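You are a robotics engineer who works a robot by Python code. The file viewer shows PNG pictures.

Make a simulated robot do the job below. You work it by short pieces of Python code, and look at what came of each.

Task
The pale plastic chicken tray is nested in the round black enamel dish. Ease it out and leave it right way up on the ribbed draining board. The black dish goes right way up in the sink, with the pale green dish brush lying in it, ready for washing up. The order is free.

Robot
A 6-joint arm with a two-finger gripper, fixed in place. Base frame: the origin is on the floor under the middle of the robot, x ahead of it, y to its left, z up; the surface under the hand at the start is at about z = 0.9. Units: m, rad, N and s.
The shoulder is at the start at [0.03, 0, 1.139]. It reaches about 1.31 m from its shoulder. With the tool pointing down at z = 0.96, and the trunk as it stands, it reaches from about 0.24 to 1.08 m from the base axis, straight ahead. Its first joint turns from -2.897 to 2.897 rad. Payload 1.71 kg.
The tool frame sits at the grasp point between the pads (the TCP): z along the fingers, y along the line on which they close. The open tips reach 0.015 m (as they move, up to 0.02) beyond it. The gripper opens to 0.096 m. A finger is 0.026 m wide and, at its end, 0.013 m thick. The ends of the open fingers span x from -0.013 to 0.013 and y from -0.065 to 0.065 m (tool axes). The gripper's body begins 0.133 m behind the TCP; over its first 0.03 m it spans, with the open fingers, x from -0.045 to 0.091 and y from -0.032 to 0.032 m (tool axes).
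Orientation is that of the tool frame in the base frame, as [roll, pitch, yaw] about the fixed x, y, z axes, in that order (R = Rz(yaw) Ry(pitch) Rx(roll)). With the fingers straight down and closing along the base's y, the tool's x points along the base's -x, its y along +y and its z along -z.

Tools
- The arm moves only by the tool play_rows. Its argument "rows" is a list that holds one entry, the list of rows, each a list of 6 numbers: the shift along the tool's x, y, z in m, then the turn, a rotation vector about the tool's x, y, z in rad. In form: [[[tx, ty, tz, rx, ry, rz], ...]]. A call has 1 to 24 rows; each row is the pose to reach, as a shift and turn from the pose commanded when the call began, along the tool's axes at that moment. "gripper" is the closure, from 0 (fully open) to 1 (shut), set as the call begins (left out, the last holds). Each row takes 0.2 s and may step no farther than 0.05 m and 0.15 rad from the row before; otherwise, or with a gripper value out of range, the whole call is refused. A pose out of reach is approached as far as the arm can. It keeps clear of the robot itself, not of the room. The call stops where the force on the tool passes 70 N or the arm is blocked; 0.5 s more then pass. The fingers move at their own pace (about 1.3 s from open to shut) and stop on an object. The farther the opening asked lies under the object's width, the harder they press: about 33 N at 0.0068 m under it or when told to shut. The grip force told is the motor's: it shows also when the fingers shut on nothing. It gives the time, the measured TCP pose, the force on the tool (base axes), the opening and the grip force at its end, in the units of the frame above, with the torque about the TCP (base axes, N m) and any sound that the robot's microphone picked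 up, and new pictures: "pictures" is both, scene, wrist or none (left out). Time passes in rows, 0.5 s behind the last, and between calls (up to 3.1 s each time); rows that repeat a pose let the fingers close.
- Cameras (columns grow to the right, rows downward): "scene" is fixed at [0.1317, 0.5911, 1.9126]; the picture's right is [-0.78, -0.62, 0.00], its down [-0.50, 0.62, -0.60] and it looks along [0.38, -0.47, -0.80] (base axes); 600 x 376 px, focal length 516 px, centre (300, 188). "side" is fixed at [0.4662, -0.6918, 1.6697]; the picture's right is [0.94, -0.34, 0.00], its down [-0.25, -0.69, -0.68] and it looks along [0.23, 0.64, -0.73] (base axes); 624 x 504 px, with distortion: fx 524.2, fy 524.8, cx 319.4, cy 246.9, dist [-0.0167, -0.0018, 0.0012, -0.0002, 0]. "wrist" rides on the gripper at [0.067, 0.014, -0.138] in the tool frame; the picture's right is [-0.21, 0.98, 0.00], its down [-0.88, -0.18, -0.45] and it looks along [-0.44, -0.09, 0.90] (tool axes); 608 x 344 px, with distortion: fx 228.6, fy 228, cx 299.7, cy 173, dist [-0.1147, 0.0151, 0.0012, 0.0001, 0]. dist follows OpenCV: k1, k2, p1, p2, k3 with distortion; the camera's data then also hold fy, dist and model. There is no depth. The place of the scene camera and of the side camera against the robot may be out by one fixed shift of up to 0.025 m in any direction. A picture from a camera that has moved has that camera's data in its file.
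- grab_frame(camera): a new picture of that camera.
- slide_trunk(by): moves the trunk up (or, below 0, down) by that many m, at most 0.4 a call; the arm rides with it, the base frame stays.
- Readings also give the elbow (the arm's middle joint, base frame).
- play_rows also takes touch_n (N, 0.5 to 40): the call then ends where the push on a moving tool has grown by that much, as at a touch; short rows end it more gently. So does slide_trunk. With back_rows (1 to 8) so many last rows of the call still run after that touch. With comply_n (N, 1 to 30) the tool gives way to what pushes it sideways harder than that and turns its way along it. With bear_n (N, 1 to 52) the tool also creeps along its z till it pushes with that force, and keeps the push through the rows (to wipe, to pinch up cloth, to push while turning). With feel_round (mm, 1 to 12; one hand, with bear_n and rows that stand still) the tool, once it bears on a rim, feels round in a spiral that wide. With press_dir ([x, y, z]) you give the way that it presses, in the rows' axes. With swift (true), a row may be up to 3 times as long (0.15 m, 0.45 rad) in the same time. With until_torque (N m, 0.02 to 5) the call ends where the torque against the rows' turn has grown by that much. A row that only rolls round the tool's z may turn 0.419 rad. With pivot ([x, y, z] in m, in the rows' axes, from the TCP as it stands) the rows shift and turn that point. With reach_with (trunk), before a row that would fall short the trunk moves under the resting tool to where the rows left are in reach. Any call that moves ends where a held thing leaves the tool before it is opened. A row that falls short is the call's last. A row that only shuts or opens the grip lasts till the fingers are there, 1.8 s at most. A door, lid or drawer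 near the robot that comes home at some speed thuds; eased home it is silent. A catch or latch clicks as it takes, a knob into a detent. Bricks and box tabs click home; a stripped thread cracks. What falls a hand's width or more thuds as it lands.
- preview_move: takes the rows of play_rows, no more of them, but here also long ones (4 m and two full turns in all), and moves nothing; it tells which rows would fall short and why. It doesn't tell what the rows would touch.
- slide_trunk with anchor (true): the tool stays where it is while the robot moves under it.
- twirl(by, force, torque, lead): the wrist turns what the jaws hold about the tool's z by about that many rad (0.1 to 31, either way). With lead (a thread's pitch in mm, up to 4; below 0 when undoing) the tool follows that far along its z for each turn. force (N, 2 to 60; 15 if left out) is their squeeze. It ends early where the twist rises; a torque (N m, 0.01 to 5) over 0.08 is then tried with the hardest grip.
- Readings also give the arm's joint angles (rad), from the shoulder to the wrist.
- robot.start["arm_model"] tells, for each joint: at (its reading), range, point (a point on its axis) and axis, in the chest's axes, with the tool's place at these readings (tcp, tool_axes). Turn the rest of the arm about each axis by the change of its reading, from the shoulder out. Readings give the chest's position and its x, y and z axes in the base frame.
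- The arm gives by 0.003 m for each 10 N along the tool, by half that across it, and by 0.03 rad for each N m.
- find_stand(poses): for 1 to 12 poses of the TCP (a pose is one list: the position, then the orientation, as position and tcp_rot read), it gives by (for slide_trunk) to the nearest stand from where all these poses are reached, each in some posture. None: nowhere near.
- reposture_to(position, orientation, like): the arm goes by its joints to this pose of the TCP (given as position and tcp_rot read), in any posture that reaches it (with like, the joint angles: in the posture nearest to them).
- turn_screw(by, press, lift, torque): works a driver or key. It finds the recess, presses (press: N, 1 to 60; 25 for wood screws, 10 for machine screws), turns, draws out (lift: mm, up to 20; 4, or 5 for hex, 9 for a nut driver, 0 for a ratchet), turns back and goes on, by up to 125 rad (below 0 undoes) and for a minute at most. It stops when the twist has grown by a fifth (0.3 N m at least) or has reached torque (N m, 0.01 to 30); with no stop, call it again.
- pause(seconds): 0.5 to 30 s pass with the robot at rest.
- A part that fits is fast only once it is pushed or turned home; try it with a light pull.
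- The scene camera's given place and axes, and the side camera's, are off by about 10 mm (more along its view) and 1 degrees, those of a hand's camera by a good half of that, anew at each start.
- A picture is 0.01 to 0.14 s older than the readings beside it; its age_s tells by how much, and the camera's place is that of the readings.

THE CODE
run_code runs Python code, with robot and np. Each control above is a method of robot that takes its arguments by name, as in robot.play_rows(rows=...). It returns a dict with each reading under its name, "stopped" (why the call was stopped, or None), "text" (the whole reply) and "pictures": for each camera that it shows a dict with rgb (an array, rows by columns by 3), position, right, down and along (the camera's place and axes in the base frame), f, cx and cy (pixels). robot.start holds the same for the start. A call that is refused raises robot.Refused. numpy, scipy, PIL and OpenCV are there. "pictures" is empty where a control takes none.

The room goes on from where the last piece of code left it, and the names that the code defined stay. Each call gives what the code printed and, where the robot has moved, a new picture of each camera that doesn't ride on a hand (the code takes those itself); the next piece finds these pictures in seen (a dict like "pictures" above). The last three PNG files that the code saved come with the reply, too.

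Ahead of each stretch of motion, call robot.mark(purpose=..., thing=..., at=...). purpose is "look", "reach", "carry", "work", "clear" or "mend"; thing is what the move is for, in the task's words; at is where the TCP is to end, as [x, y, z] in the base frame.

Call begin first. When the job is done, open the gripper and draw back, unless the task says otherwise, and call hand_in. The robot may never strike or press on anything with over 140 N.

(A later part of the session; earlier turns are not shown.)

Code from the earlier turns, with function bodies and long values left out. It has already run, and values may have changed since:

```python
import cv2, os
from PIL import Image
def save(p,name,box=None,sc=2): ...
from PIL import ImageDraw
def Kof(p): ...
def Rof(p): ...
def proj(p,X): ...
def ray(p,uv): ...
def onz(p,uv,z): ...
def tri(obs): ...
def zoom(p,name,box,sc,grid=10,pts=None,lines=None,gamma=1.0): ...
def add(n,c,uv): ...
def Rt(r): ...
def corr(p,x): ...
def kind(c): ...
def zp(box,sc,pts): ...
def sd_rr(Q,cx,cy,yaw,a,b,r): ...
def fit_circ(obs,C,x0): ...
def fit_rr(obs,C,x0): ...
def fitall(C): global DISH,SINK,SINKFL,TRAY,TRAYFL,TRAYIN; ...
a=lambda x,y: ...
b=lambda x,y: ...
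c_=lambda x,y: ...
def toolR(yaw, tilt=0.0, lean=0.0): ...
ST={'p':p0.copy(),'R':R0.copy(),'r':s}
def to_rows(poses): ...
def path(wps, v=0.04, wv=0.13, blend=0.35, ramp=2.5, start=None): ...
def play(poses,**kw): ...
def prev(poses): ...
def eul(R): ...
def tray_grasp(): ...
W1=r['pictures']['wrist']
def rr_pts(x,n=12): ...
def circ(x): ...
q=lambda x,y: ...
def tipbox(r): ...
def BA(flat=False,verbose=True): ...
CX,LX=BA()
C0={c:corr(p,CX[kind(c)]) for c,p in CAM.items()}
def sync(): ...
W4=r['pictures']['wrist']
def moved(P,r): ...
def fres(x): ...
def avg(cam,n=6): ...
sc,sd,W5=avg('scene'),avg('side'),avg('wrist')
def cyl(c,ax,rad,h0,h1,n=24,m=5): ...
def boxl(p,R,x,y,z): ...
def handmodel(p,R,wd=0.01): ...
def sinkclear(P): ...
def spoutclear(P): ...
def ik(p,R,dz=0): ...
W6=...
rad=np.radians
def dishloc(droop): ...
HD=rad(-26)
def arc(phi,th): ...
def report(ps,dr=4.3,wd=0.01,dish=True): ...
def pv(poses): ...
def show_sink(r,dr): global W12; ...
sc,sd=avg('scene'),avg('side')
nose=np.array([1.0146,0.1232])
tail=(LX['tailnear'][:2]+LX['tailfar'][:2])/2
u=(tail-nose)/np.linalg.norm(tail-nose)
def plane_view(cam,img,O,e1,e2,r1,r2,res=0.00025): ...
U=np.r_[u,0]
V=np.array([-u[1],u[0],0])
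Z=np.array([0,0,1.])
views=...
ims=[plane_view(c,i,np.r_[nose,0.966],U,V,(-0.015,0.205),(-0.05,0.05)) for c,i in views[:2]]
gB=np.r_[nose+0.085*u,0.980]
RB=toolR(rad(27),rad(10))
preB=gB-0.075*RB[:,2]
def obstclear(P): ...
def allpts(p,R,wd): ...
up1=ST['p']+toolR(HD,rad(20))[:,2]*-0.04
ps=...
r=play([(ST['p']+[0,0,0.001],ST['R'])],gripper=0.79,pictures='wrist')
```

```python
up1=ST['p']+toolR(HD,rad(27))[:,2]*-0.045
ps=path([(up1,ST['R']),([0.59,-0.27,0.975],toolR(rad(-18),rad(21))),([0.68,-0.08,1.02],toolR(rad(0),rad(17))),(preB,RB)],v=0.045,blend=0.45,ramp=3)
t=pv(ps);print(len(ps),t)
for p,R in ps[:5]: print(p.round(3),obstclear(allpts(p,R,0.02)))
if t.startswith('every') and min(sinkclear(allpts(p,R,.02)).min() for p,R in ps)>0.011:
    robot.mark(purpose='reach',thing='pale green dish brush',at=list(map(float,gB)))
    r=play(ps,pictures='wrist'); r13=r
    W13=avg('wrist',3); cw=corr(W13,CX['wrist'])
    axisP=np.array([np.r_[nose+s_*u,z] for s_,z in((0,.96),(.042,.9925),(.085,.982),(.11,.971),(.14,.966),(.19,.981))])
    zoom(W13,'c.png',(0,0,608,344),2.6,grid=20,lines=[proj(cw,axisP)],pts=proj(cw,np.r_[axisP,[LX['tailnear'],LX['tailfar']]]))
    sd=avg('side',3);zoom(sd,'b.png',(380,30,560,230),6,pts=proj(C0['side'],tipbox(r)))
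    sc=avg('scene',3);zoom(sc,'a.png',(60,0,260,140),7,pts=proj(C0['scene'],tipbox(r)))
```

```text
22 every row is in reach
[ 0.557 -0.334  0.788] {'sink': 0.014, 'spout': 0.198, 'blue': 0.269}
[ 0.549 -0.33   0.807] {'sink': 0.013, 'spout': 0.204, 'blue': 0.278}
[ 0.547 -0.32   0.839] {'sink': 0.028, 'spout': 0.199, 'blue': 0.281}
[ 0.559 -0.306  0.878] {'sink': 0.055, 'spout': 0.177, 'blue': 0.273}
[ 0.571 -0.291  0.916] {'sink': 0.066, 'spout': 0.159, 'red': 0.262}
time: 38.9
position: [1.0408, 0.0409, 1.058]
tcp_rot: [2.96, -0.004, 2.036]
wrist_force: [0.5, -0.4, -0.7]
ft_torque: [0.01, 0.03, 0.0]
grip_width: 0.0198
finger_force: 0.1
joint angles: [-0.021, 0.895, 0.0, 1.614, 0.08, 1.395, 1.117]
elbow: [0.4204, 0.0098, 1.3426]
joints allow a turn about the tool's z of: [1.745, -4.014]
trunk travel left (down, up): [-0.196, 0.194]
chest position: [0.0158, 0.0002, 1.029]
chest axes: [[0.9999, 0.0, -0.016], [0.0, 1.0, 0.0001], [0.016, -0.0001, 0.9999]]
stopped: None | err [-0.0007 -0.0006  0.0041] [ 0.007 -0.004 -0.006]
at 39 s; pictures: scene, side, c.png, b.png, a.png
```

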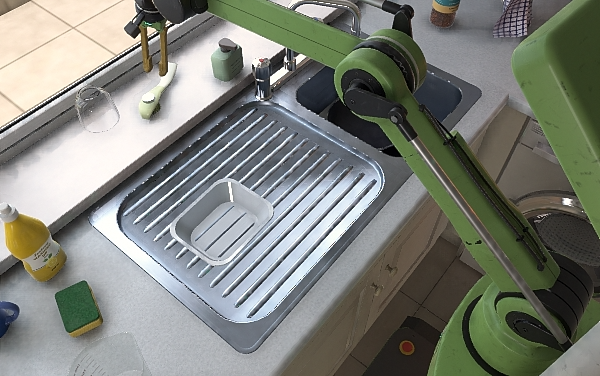

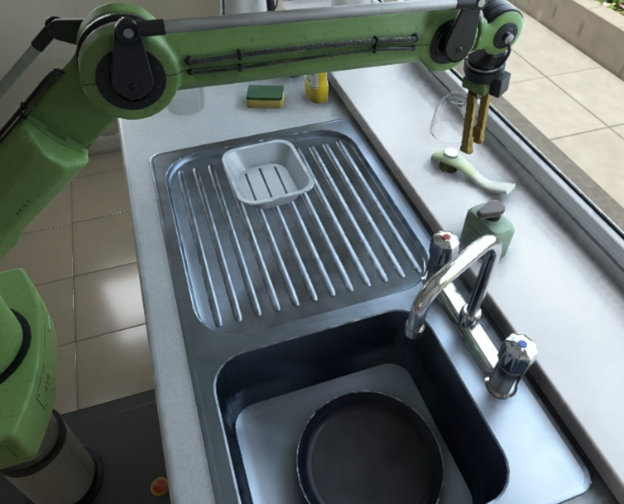

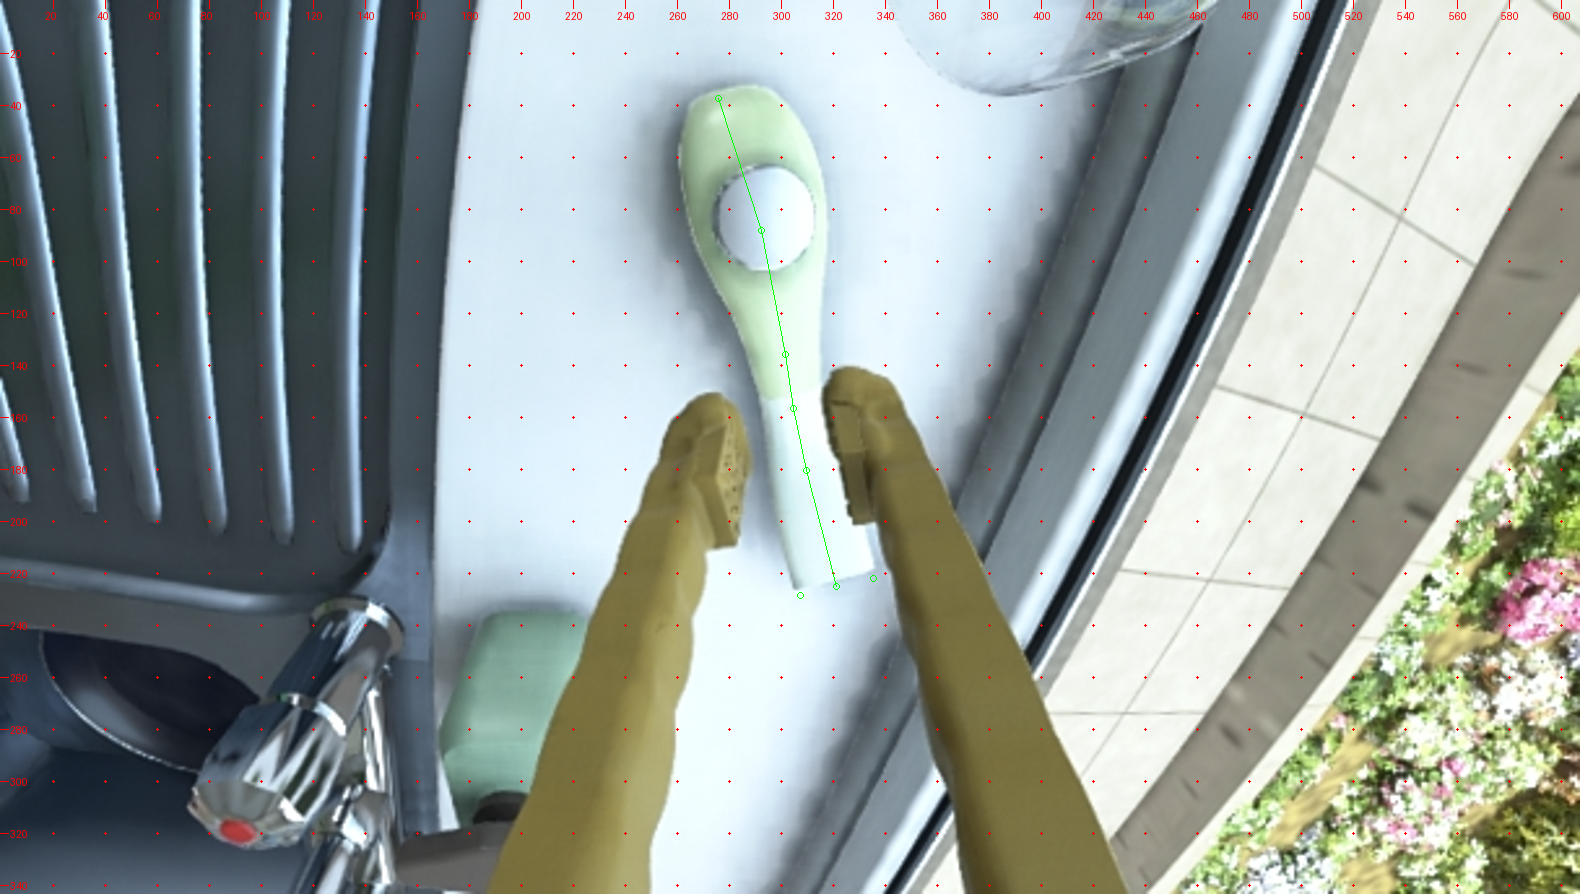

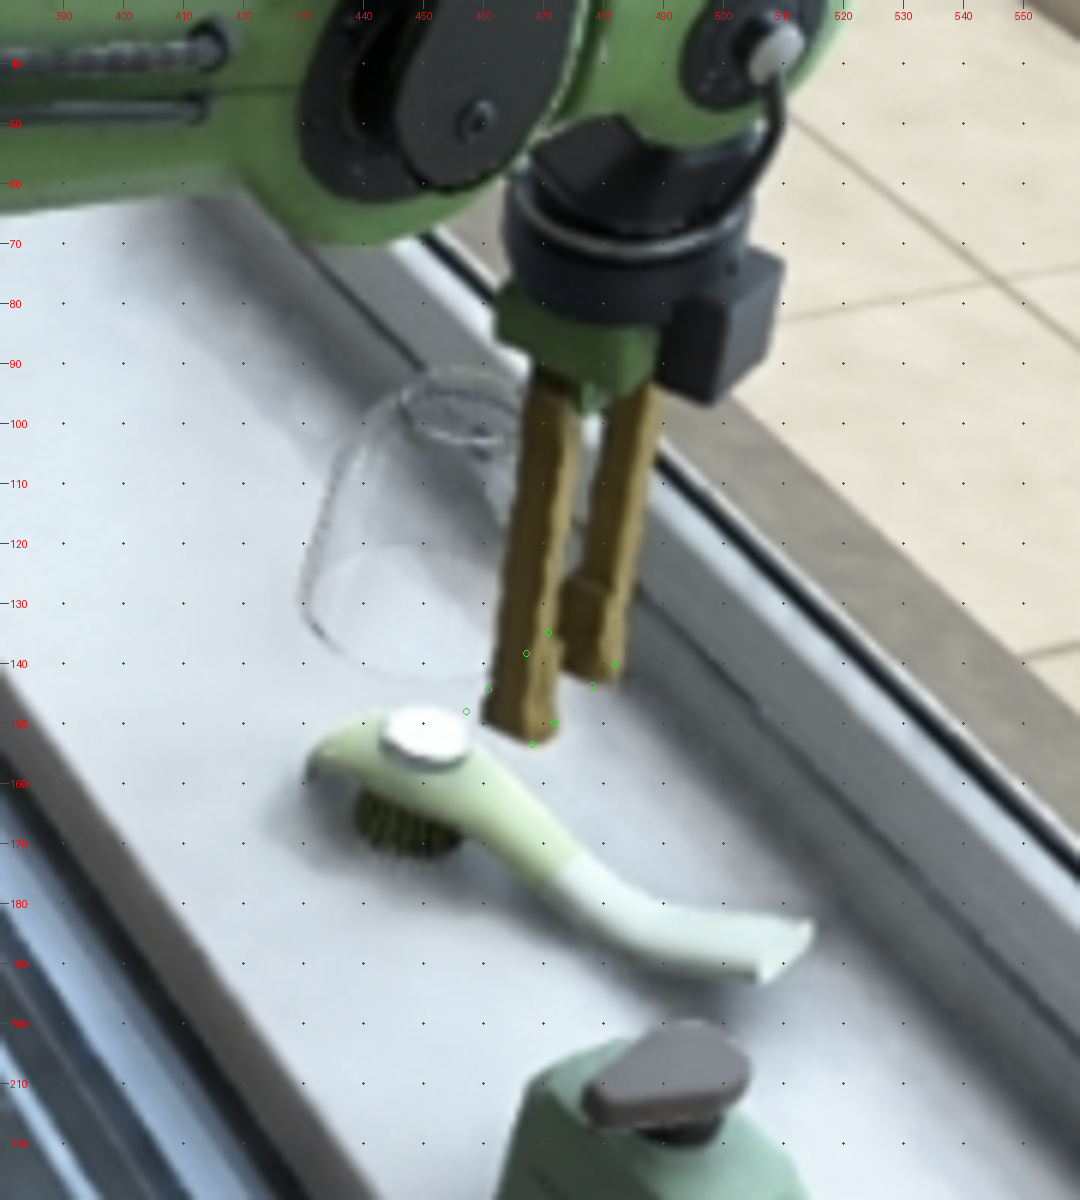

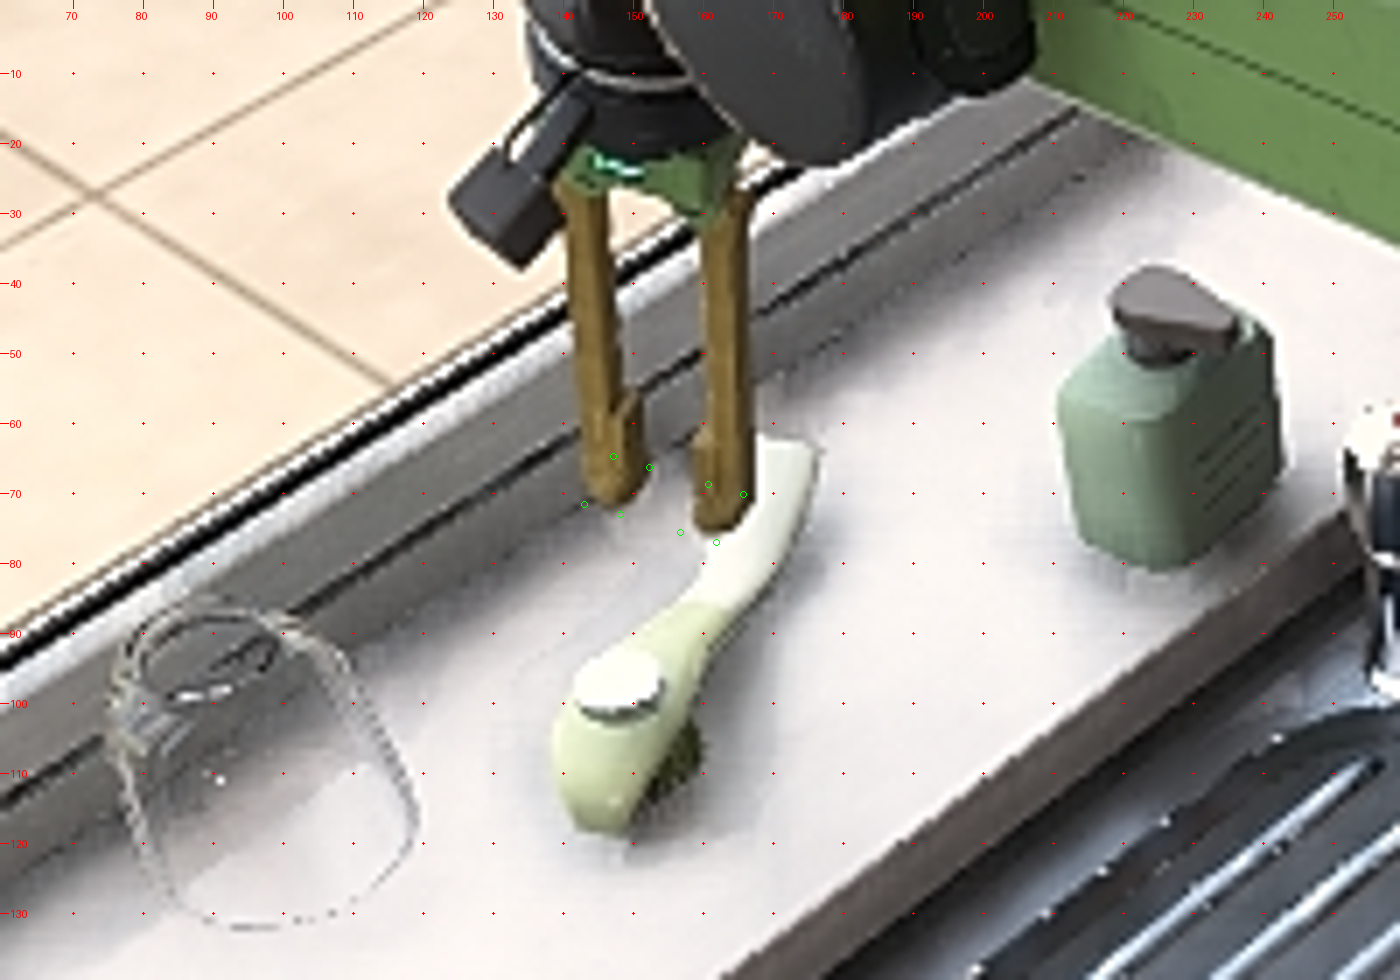

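```python
sync()
capW=onz(cw,q(766,218),0.9925)[0]; tailW=onz(cw,[q(795,589),q(873,569)],0.981).mean(0)
u2=(tailW-capW)[:2]; u2/=np.linalg.norm(u2); hdB=np.arctan2(u2[0],-u2[1]); print(capW,tailW,np.degrees(hdB))
gB=np.r_[capW[:2]+0.045*u2,0.980]; RB=toolR(hdB,rad(9)); gB[:2]-=0.0008*np.array([np.cos(hdB),np.sin(hdB)]); print(gB,obstclear(allpts(gB,RB,.05)))
robot.mark(purpose='reach',thing='pale green dish brush',at=list(map(float,gB)))
r=play(path([(gB,RB)],v=0.017),gripper=0.48,pictures='wrist')
W14=avg('wrist',3); save(W14,'c.png',sc=2.6)
sd=avg('side',3);zoom(sd,'b.png',(400,90,540,220),8,pts=proj(C0['side'],tipbox(r)))
sc=avg('scene',3);zoom(sc,'a.png',(100,30,220,130),9,pts=proj(C0['scene'],tipbox(r)))
```

```text
[1.0341 0.0898 0.9925] [ 1.0983 -0.0427  0.981 ] 25.849417579037855
[1.053  0.0489 0.98  ] {'window': 0.051, 'sink': 0.053, 'glass': 0.073}
time: 40.8
position: [1.0523, 0.0478, 0.9782]
tcp_rot: [2.989, 0.001, 2.03]
wrist_force: [-0.4, 0.3, -0.5]
ft_torque: [0.03, -0.02, -0.01]
grip_width: 0.05
finger_force: 0.1
joint angles: [-0.033, 0.976, 0.0, 1.712, 0.061, 1.417, 1.141]
elbow: [0.4426, 0.0118, 1.3076]
joints allow a turn about the tool's z of: [1.745, -4.014]
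trunk travel left (down, up): [-0.196, 0.194]
chest position: [0.0156, 0.0004, 1.029]
chest axes: [[0.9999, 0.0, -0.0159], [0.0, 1.0, -0.0001], [0.0159, 0.0001, 0.9999]]
stopped: None | err [-0.0007 -0.0011 -0.0018] [-0.003  0.004  0.008]
at 41 s; pictures: scene, side, c.png, b.png, a.png
```

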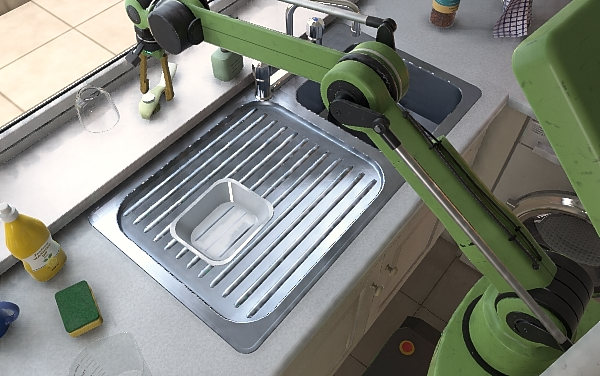

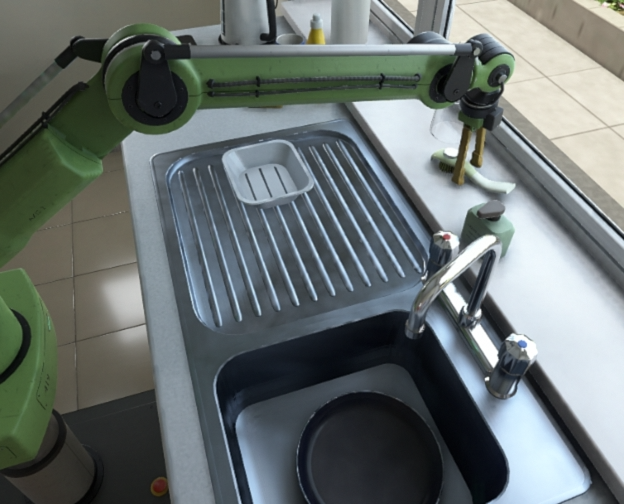

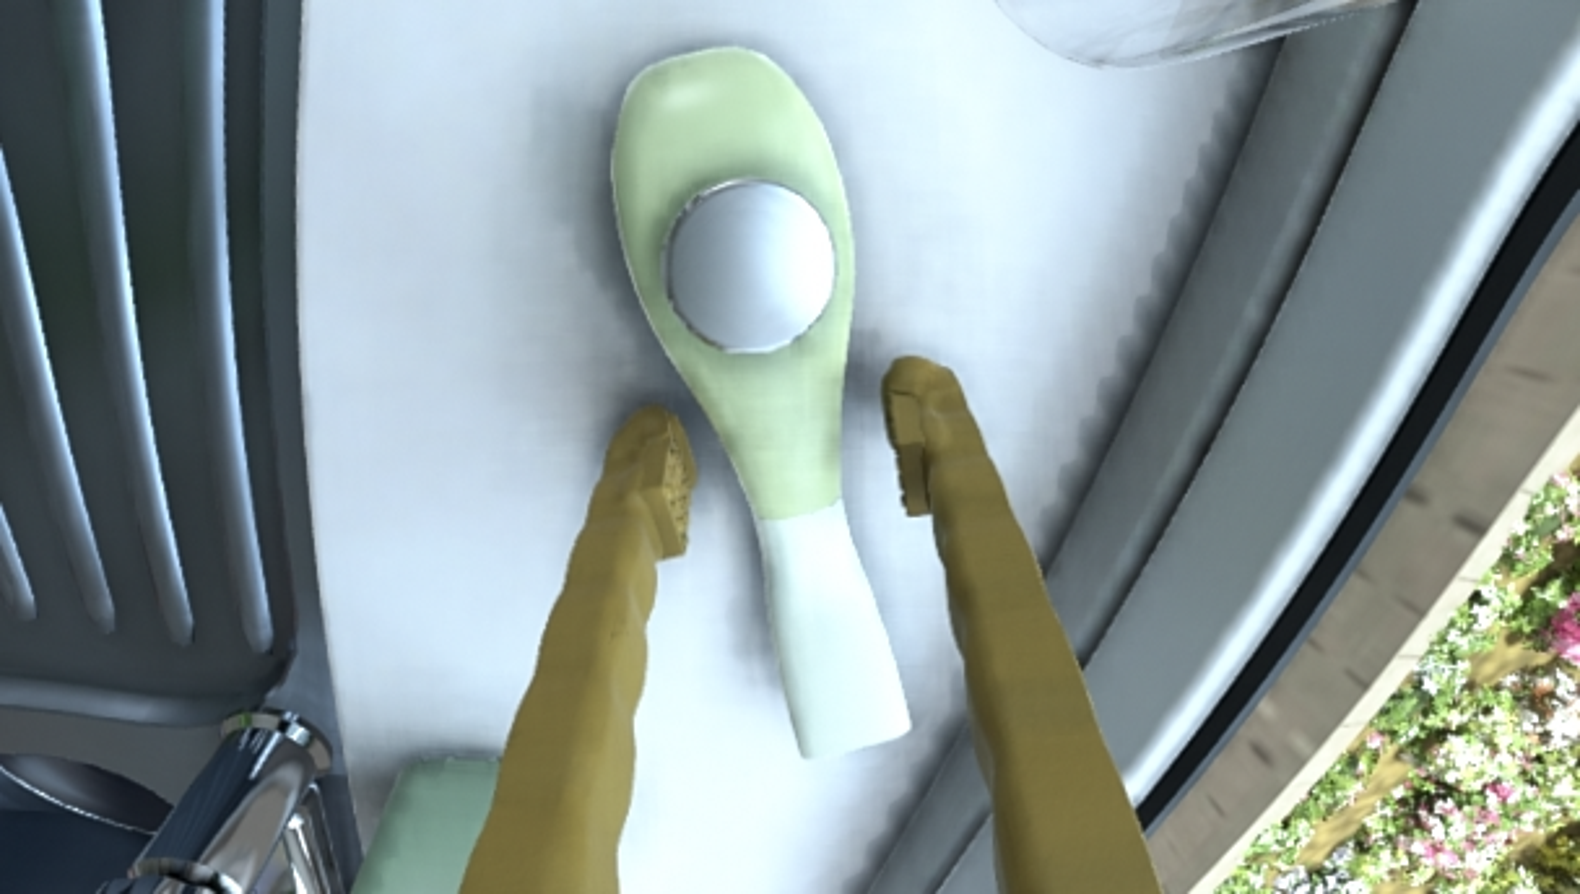

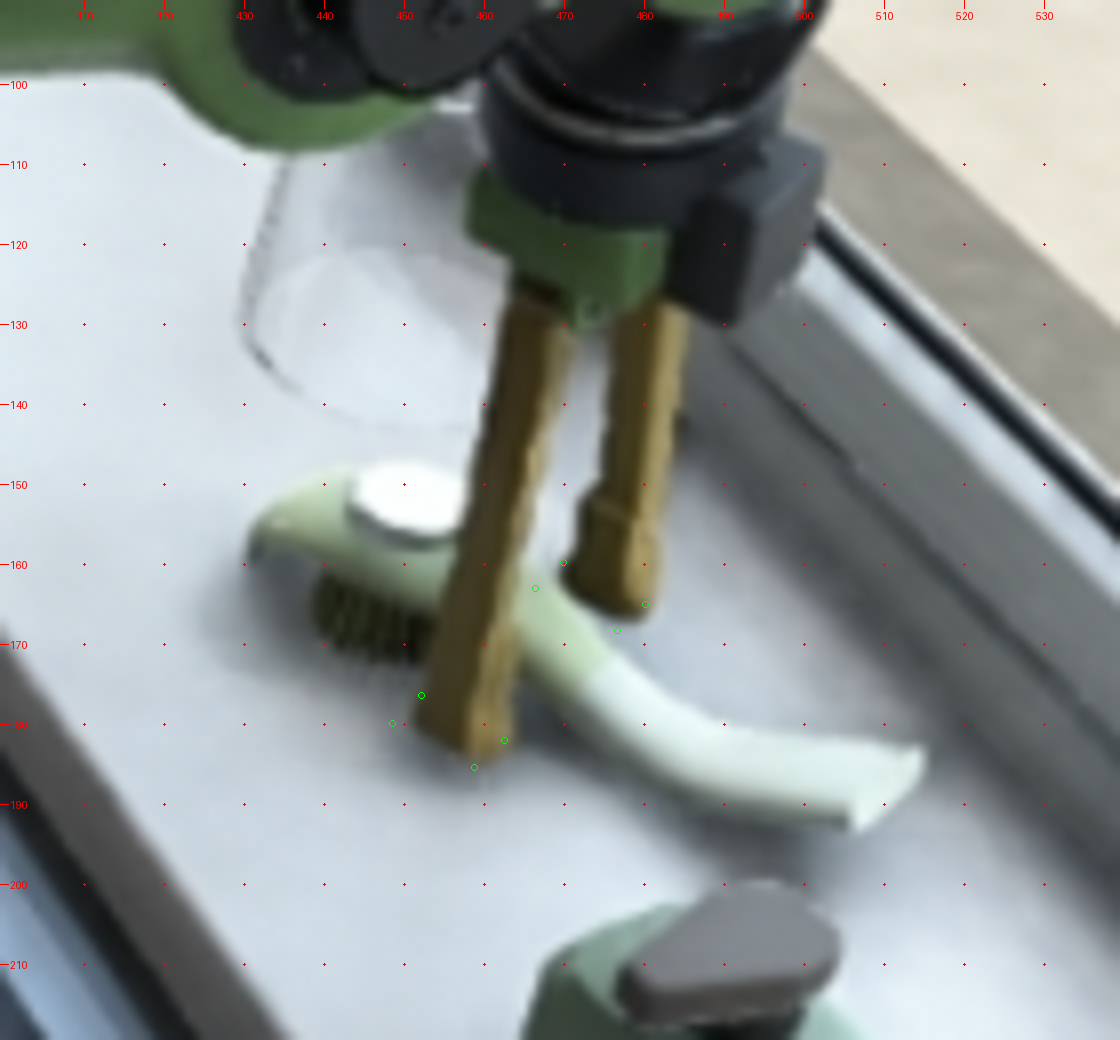

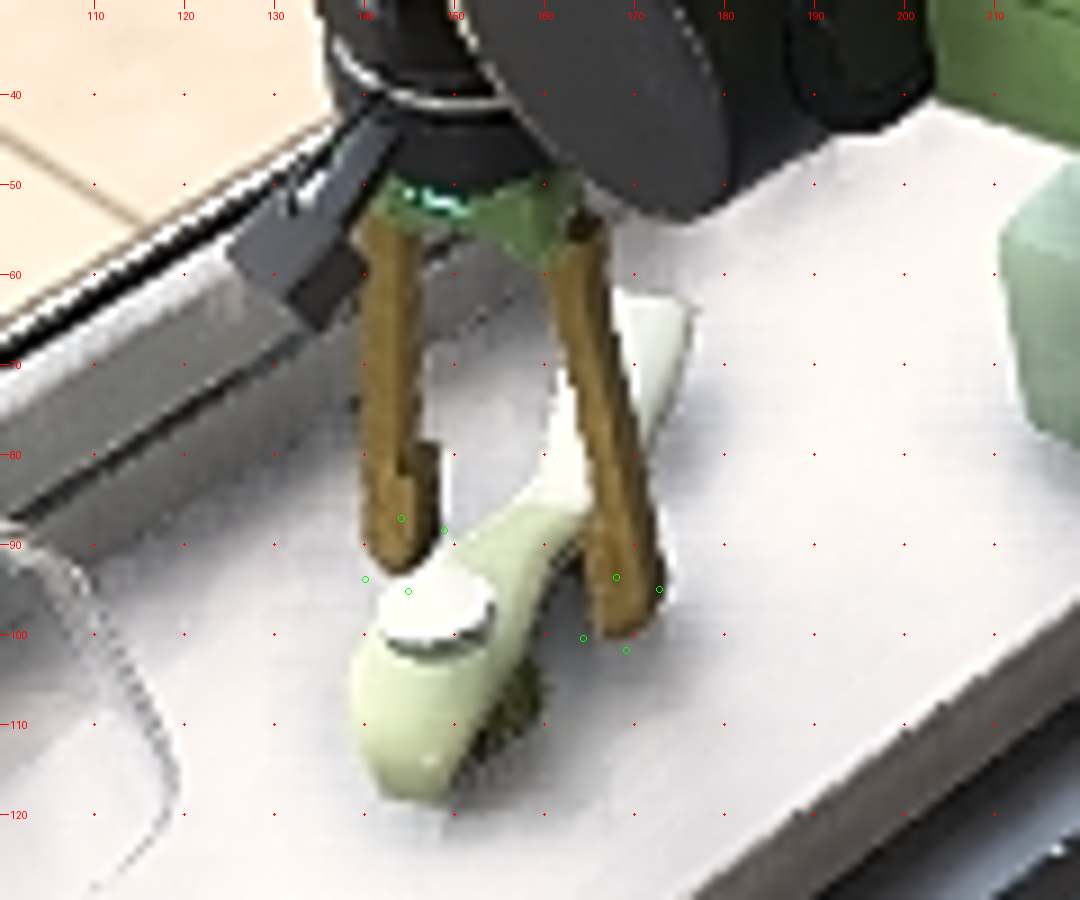

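```python
r=play([(ST['p'],ST['R'])],gripper=0.85,pictures='wrist'); r15=r
W15=avg('wrist',3); save(W15,'c.png',sc=2.6)
flat=circ([0.666,-0.387,0.777,0.1236])
sd=avg('side',6);zoom(sd,'b.png',(280,370,470,504),7,gamma=.5,lines=[proj(C0['side'],flat)])
sc=avg('scene',6);zoom(sc,'a.png',(300,60,440,170),8,gamma=.5,lines=[proj(C0['scene'],flat)])
```

```text
time: 42.0
position: [1.0526, 0.0478, 0.9786]
tcp_rot: [2.991, 0.001, 2.03]
wrist_force: [0.1, 0.8, -0.1]
mean force: [-0.05, -0.1, 0.1]
ft_torque: [0.01, -0.03, -0.01]
grip_width: 0.0278
finger_force: 32.9
joint angles: [-0.033, 0.977, 0.0, 1.71, 0.061, 1.417, 1.141]
elbow: [0.4427, 0.0124, 1.3072]
joints allow a turn about the tool's z of: [1.745, -4.014]
trunk travel left (down, up): [-0.196, 0.194]
chest position: [0.0157, 0.0003, 1.029]
chest axes: [[0.9999, 0.0, -0.0159], [0.0, 1.0, 0.0], [0.0159, 0.0, 0.9999]]
stopped: None | err [-0.0004 -0.0011 -0.0014] [-0.004  0.005  0.008]
at 42 s; pictures: scene, side, c.png, b.png, a.png
```

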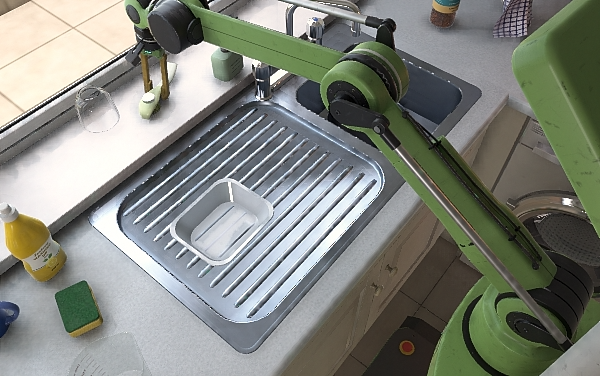

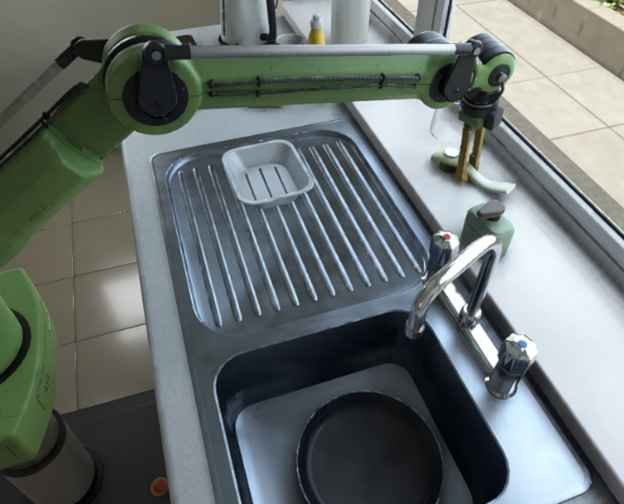

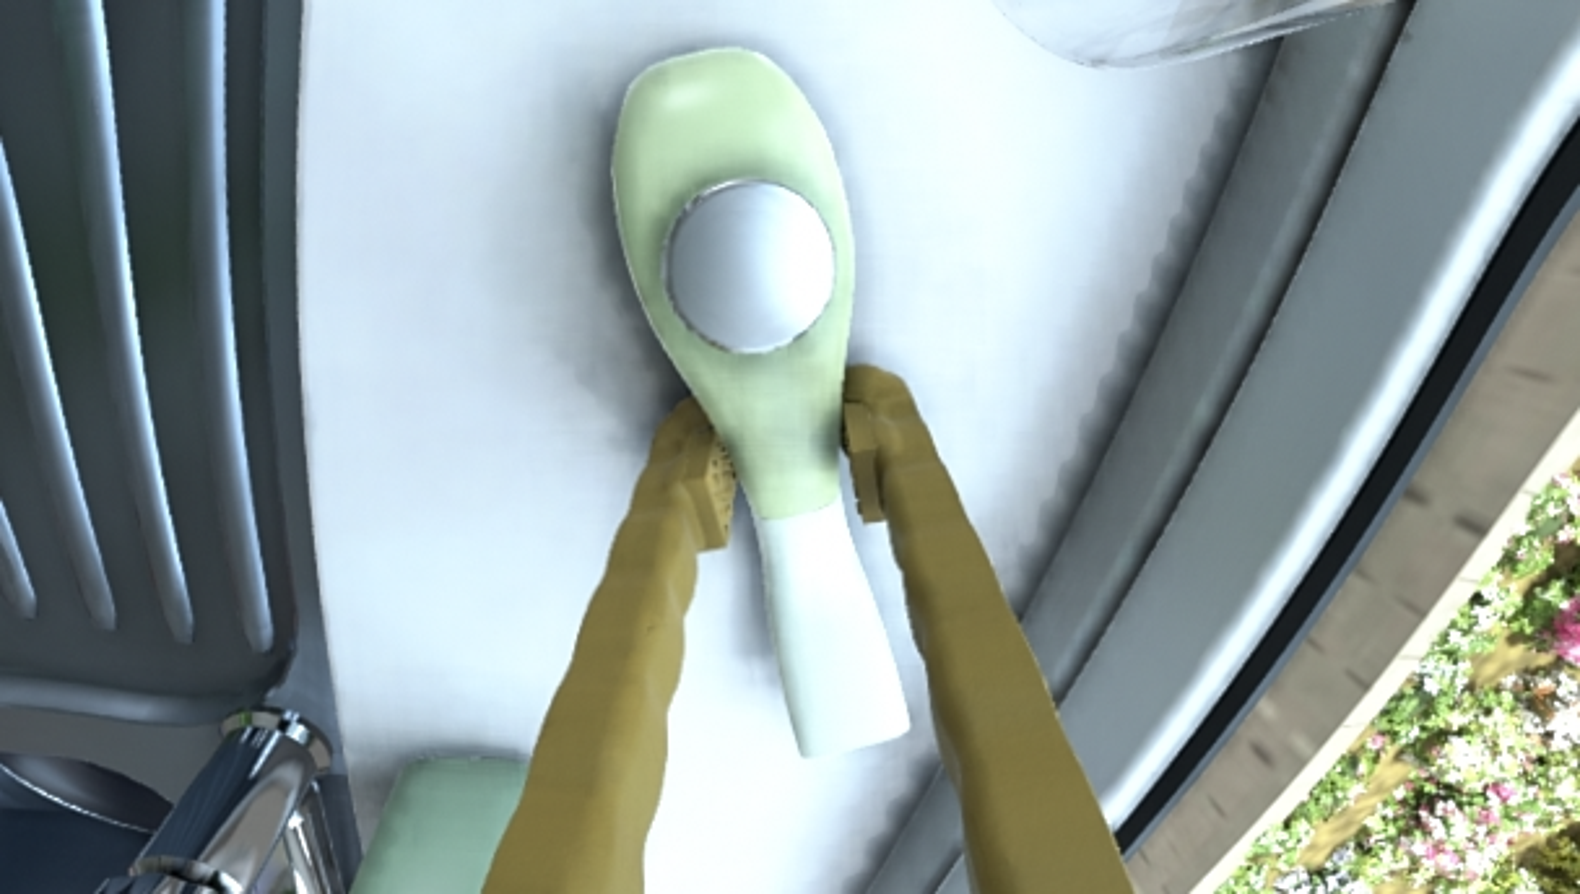

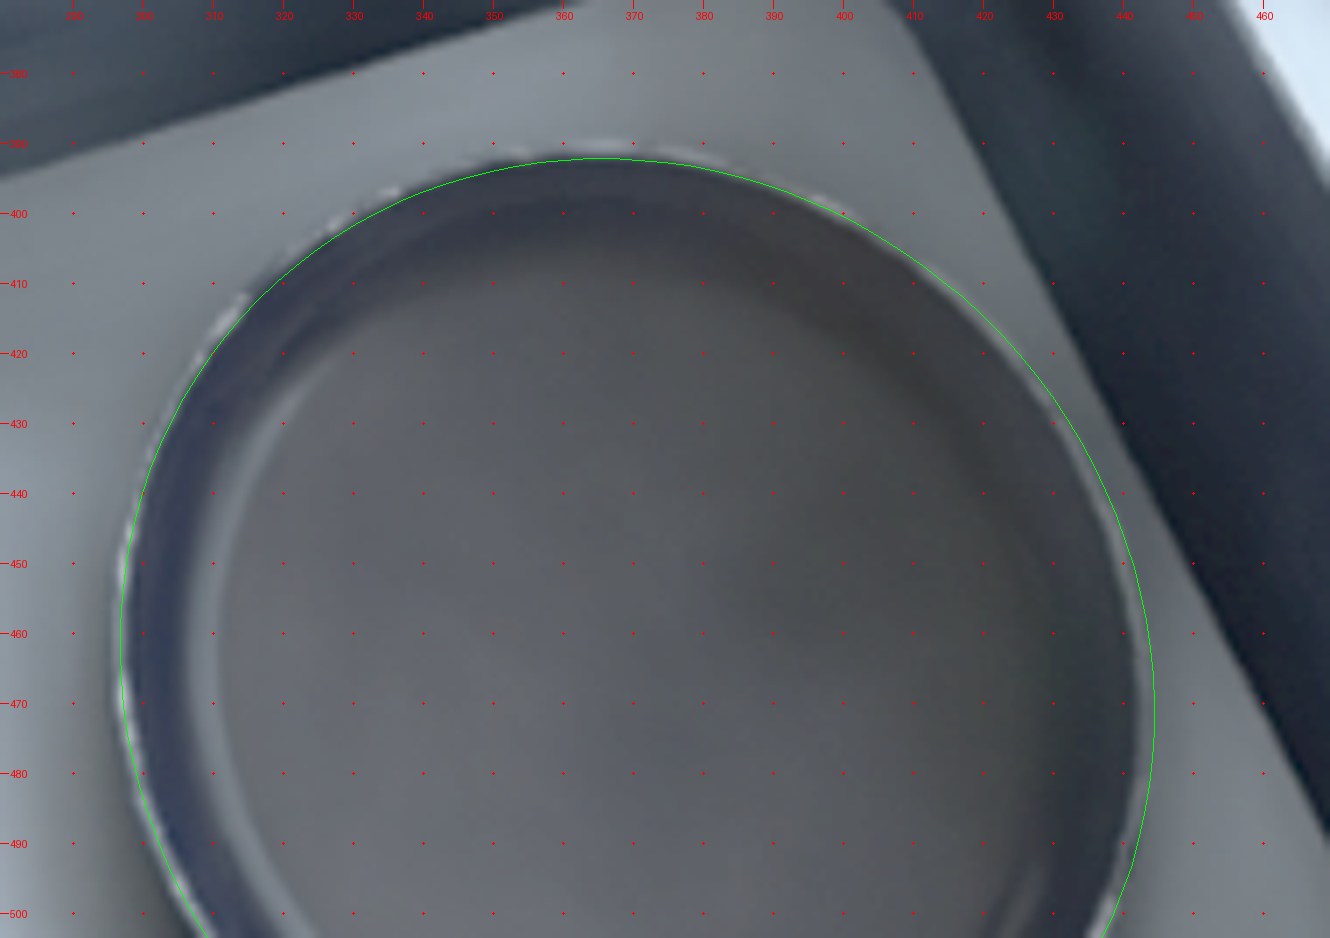

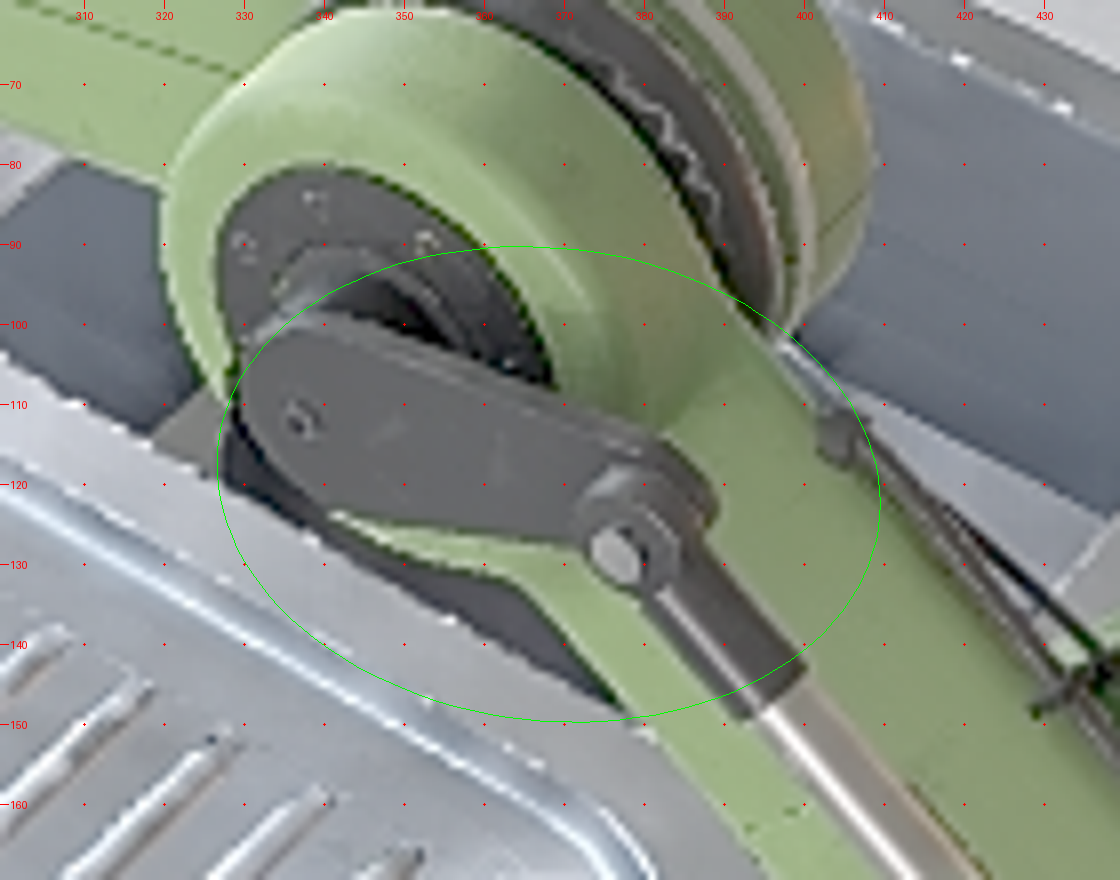

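```python
pB0,RB0=np.array(r15['position']),Rt(r15)
U2=np.r_[u2,0];V2=np.array([-u2[1],u2[0],0])
bl=np.array([np.r_[capW[:2],0]+U2*s_+V2*v_+Z*z_ for s_ in np.linspace(-.044,.15,12) for v_ in(-.022,.022) for z_ in(.953,.993)]); bl=(bl-pB0)@RB0
cD=np.array([0.666,-0.384])
for hd in (10,0,-15,-30):
    for th,off in ((9,0.015),(12,0.015),(13,0.02)):
        R=toolR(rad(hd),rad(th)); n=np.array([np.cos(rad(hd)),np.sin(rad(hd))]); p=np.r_[cD-off*n+0.003*R[:2,0],0.79]
        print(hd,th,off,obstclear(allpts(p,R,.03)),obstclear(allpts(p+[0,0,.03],R,.03)))
RL=toolR(rad(0),rad(12)); pL=np.array([0.650,-0.381,0.80])
def plan():
    return path([(ST['p']-0.06*ST['R'][:,2],ST['R']),([0.67,-0.09,1.02],toolR(rad(8),rad(13))),([0.60,-0.345,0.965],toolR(0,rad(16))),(pL,RL)],v=0.049,blend=0.45,ramp=3)
ps=plan(); print(len(ps),pv(ps[:24]))
for p,R in ps: print(p.round(3),obstclear(allpts(p,R,0.03)),'brush',obstclear(bl@R.T+p),ik(p,R,-.11))
```

```text
10 9 0.015 {'spout': 0.044, 'sink': 0.077, 'blue': 0.167} {'spout': 0.039, 'sink': 0.095, 'blue': 0.167}
10 12 0.015 {'spout': 0.057, 'sink': 0.072, 'blue': 0.167} {'spout': 0.052, 'sink': 0.096, 'blue': 0.167}
10 13 0.02 {'spout': 0.066, 'sink': 0.071, 'blue': 0.172} {'spout': 0.061, 'sink': 0.097, 'blue': 0.172}
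0 9 0.015 {'spout': 0.041, 'sink': 0.077, 'blue': 0.168} {'spout': 0.036, 'sink': 0.091, 'blue': 0.168}
0 12 0.015 {'spout': 0.054, 'sink': 0.072, 'blue': 0.168} {'spout': 0.048, 'sink': 0.09, 'blue': 0.168}
0 13 0.02 {'spout': 0.063, 'sink': 0.071, 'blue': 0.173} {'spout': 0.058, 'sink': 0.09, 'blue': 0.173}
-15 9 0.015 {'spout': 0.038, 'sink': 0.076, 'blue': 0.166} {'spout': 0.032, 'sink': 0.085, 'blue': 0.166}
-15 12 0.015 {'spout': 0.051, 'sink': 0.072, 'blue': 0.165} {'spout': 0.044, 'sink': 0.082, 'blue': 0.165}
-15 13 0.02 {'spout': 0.059, 'sink': 0.071, 'blue': 0.17} {'spout': 0.053, 'sink': 0.081, 'blue': 0.17}
-30 9 0.015 {'spout': 0.037, 'sink': 0.077, 'blue': 0.16} {'spout': 0.029, 'sink': 0.085, 'blue': 0.16}
-30 12 0.015 {'spout': 0.049, 'sink': 0.073, 'blue': 0.163} {'spout': 0.042, 'sink': 0.081, 'blue': 0.163}
-30 13 0.02 {'spout': 0.058, 'sink': 0.07, 'blue': 0.168} {'spout': 0.052, 'sink': 0.078, 'blue': 0.168}
22 every row is in reach
[1.052 0.048 0.988] {'window': 0.061, 'sink': 0.062, 'glass': 0.079} brush {'window': 0.027, 'glass': 0.038, 'sink': 0.053} [1.047 1.677 0.911]
[1.049 0.047 1.011] {'window': 0.064, 'glass': 0.081, 'sink': 0.086} brush {'window': 0.03, 'glass': 0.042, 'sink': 0.077} [1.029 1.642 0.913]
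[1.032 0.04  1.036] {'window': 0.08, 'glass': 0.092, 'sink': 0.111} brush {'window': 0.048, 'glass': 0.058, 'soap': 0.065} [0.966 1.645 0.903]
[0.989 0.025 1.036] {'soap': 0.096, 'sink': 0.111, 'window': 0.123} brush {'soap': 0.024, 'window': 0.093, 'glass': 0.099} [0.841 1.752 0.859]
[0.944 0.009 1.034] {'soap': 0.093, 'sink': 0.108, 'red': 0.131} brush {'soap': -0.0, 'red': 0.082, 'sink': 0.099} [0.734 1.84  0.813]
[ 0.9   -0.007  1.032] {'soap': 0.093, 'sink': 0.106, 'red': 0.11} brush {'soap': -0.001, 'red': 0.037, 'sink': 0.096} [0.64  1.913 0.768]
[ 0.855 -0.023  1.03 ] {'soap': 0.098, 'sink': 0.103, 'red': 0.104} brush {'red': 0.011, 'soap': 0.023, 'sink': 0.094} [0.553 1.975 0.723]
[ 0.81  -0.04   1.027] {'red': 0.101, 'sink': 0.101, 'soap': 0.117} brush {'red': 0.008, 'soap': 0.066, 'sink': 0.092} [0.471 2.028 0.679]
[ 0.766 -0.056  1.025] {'sink': 0.098, 'red': 0.104, 'soap': 0.145} brush {'red': 0.039, 'tray': 0.088, 'sink': 0.089} [0.393 2.074 0.636]
[ 0.727 -0.078  1.021] {'sink': 0.094, 'red': 0.117, 'tray': 0.17} brush {'red': 0.08, 'sink': 0.085, 'tray': 0.094} [0.329 2.111 0.599]
[ 0.694 -0.105  1.016] {'sink': 0.089, 'red': 0.133, 'spout': 0.179} brush {'sink': 0.08, 'tray': 0.112, 'red': 0.119} [0.282 2.142 0.569]
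[ 0.668 -0.137  1.01 ] {'sink': 0.082, 'red': 0.151, 'spout': 0.161} brush {'sink': 0.073, 'spout': 0.111, 'tray': 0.137} [0.252 2.17  0.546]
[ 0.648 -0.175  1.002] {'sink': 0.074, 'spout': 0.138, 'red': 0.17} brush {'sink': 0.065, 'spout': 0.087, 'tray': 0.172} [0.243 2.196 0.533]
[ 0.635 -0.219  0.992] {'sink': 0.064, 'spout': 0.116, 'red': 0.189} brush {'sink': 0.056, 'spout': 0.077, 'red': 0.192} [0.255 2.219 0.528]
[ 0.622 -0.264  0.982] {'sink': 0.073, 'spout': 0.1, 'red': 0.213} brush {'sink': 0.046, 'spout': 0.089, 'blue': 0.199} [0.277 2.24  0.529]
[ 0.613 -0.305  0.969] {'spout': 0.088, 'sink': 0.098, 'blue': 0.217} brush {'sink': 0.034, 'spout': 0.107, 'blue': 0.209} [0.312 2.265 0.532]
[ 0.611 -0.336  0.945] {'spout': 0.089, 'sink': 0.121, 'blue': 0.211} brush {'sink': 0.042, 'spout': 0.127, 'blue': 0.213} [0.37  2.307 0.539]
[ 0.617 -0.356  0.91 ] {'spout': 0.089, 'sink': 0.126, 'blue': 0.203} brush {'sink': 0.061, 'spout': 0.153, 'blue': 0.207} [0.448 2.364 0.547]
[ 0.63  -0.366  0.867] {'spout': 0.078, 'sink': 0.106, 'blue': 0.189} brush {'sink': 0.06, 'spout': 0.188, 'blue': 0.195} [0.544 2.429 0.559]
[ 0.641 -0.375  0.83 ] {'spout': 0.06, 'sink': 0.089, 'blue': 0.178} brush {'sink': 0.052, 'blue': 0.184, 'red': 0.214} [0.625 2.478 0.572]
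[ 0.648 -0.379  0.807] {'spout': 0.053, 'sink': 0.084, 'blue': 0.171} brush {'sink': 0.047, 'blue': 0.177, 'red': 0.211} [0.674 2.504 0.581]
[ 0.65  -0.381  0.8  ] {'spout': 0.052, 'sink': 0.082, 'blue': 0.169} brush {'sink': 0.046, 'blue': 0.175, 'red': 0.21} [0.691 2.512 0.584]
at 42 s; pictures: scene, side
```

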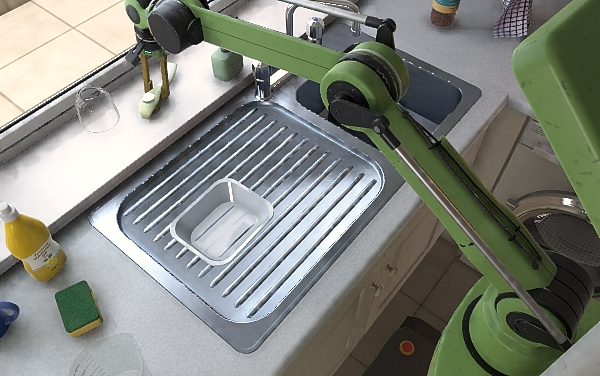

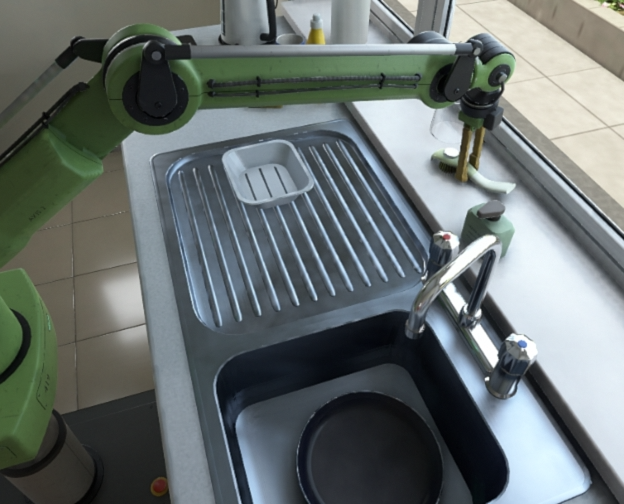

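```python
pL=np.array([0.652,-0.381,0.803])
ps=path([(ST['p']-0.06*ST['R'][:,2],ST['R']),([0.69,0.03,1.025],toolR(rad(12),rad(13))),([0.598,-0.36,0.98],toolR(0,rad(16))),(pL,RL)],v=0.049,blend=0.48,ramp=3)
t=pv(ps[:24]); print(len(ps),t)
m1=min(min(obstclear(allpts(p,R,0.03)).values()) for p,R in ps); m2=min(min(obstclear(bl@R.T+p).values()) for p,R in ps[2:]); print(m1,m2)
if len(ps)<=24 and t.startswith('every') and m1>0.04 and m2>0.03:
    robot.mark(purpose='carry',thing='pale green dish brush',at=[0.652,-0.381,0.783])
    r=play(ps,pictures='wrist')
    W16=avg('wrist',3); cw=corr(W16,CX['wrist'])
    flat=circ([0.666,-0.384,0.777,0.1236]); fl=circ([0.666,-0.384,0.757,0.1])
    zoom(W16,'c.png',(0,0,608,344),2.6,grid=20,gamma=.7,lines=[proj(cw,flat),proj(cw,fl)])
    sd=avg('side',3);zoom(sd,'b.png',(200,280,520,504),4.5,grid=20,gamma=.6,lines=[proj(C0['side'],flat)])
    sc=avg('scene',3);zoom(sc,'a.png',(280,0,480,170),6,grid=20,gamma=.6,lines=[proj(C0['scene'],flat)])
else:
    for p,R in ps: print(p.round(3),obstclear(allpts(p,R,0.03)),'brush',obstclear(bl@R.T+p))
```

```text
24 every row is in reach
0.05 0.032
time: 47.2
position: [0.6532, -0.3842, 0.8024]
tcp_rot: [2.93, 0.004, 1.573]
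wrist_force: [0.3, 0.3, -1.3]
ft_torque: [0.03, -0.01, 0.0]
grip_width: 0.0278
finger_force: 33.1
joint angles: [0.607, 0.641, 0.0, 2.501, 0.129, 1.381, 0.948]
elbow: [0.2737, -0.1699, 1.428]
joints allow a turn about the tool's z of: [1.92, -3.84]
trunk travel left (down, up): [-0.196, 0.194]
chest position: [0.0155, 0.0002, 1.029]
chest axes: [[0.9999, 0.0, -0.0158], [0.0, 1.0, 0.0001], [0.0158, -0.0001, 0.9999]]
stopped: None | err [ 0.0012 -0.0032 -0.0006] [-0.004 -0.002  0.002]
at 47 s; pictures: scene, side, c.png, b.png, a.png
```

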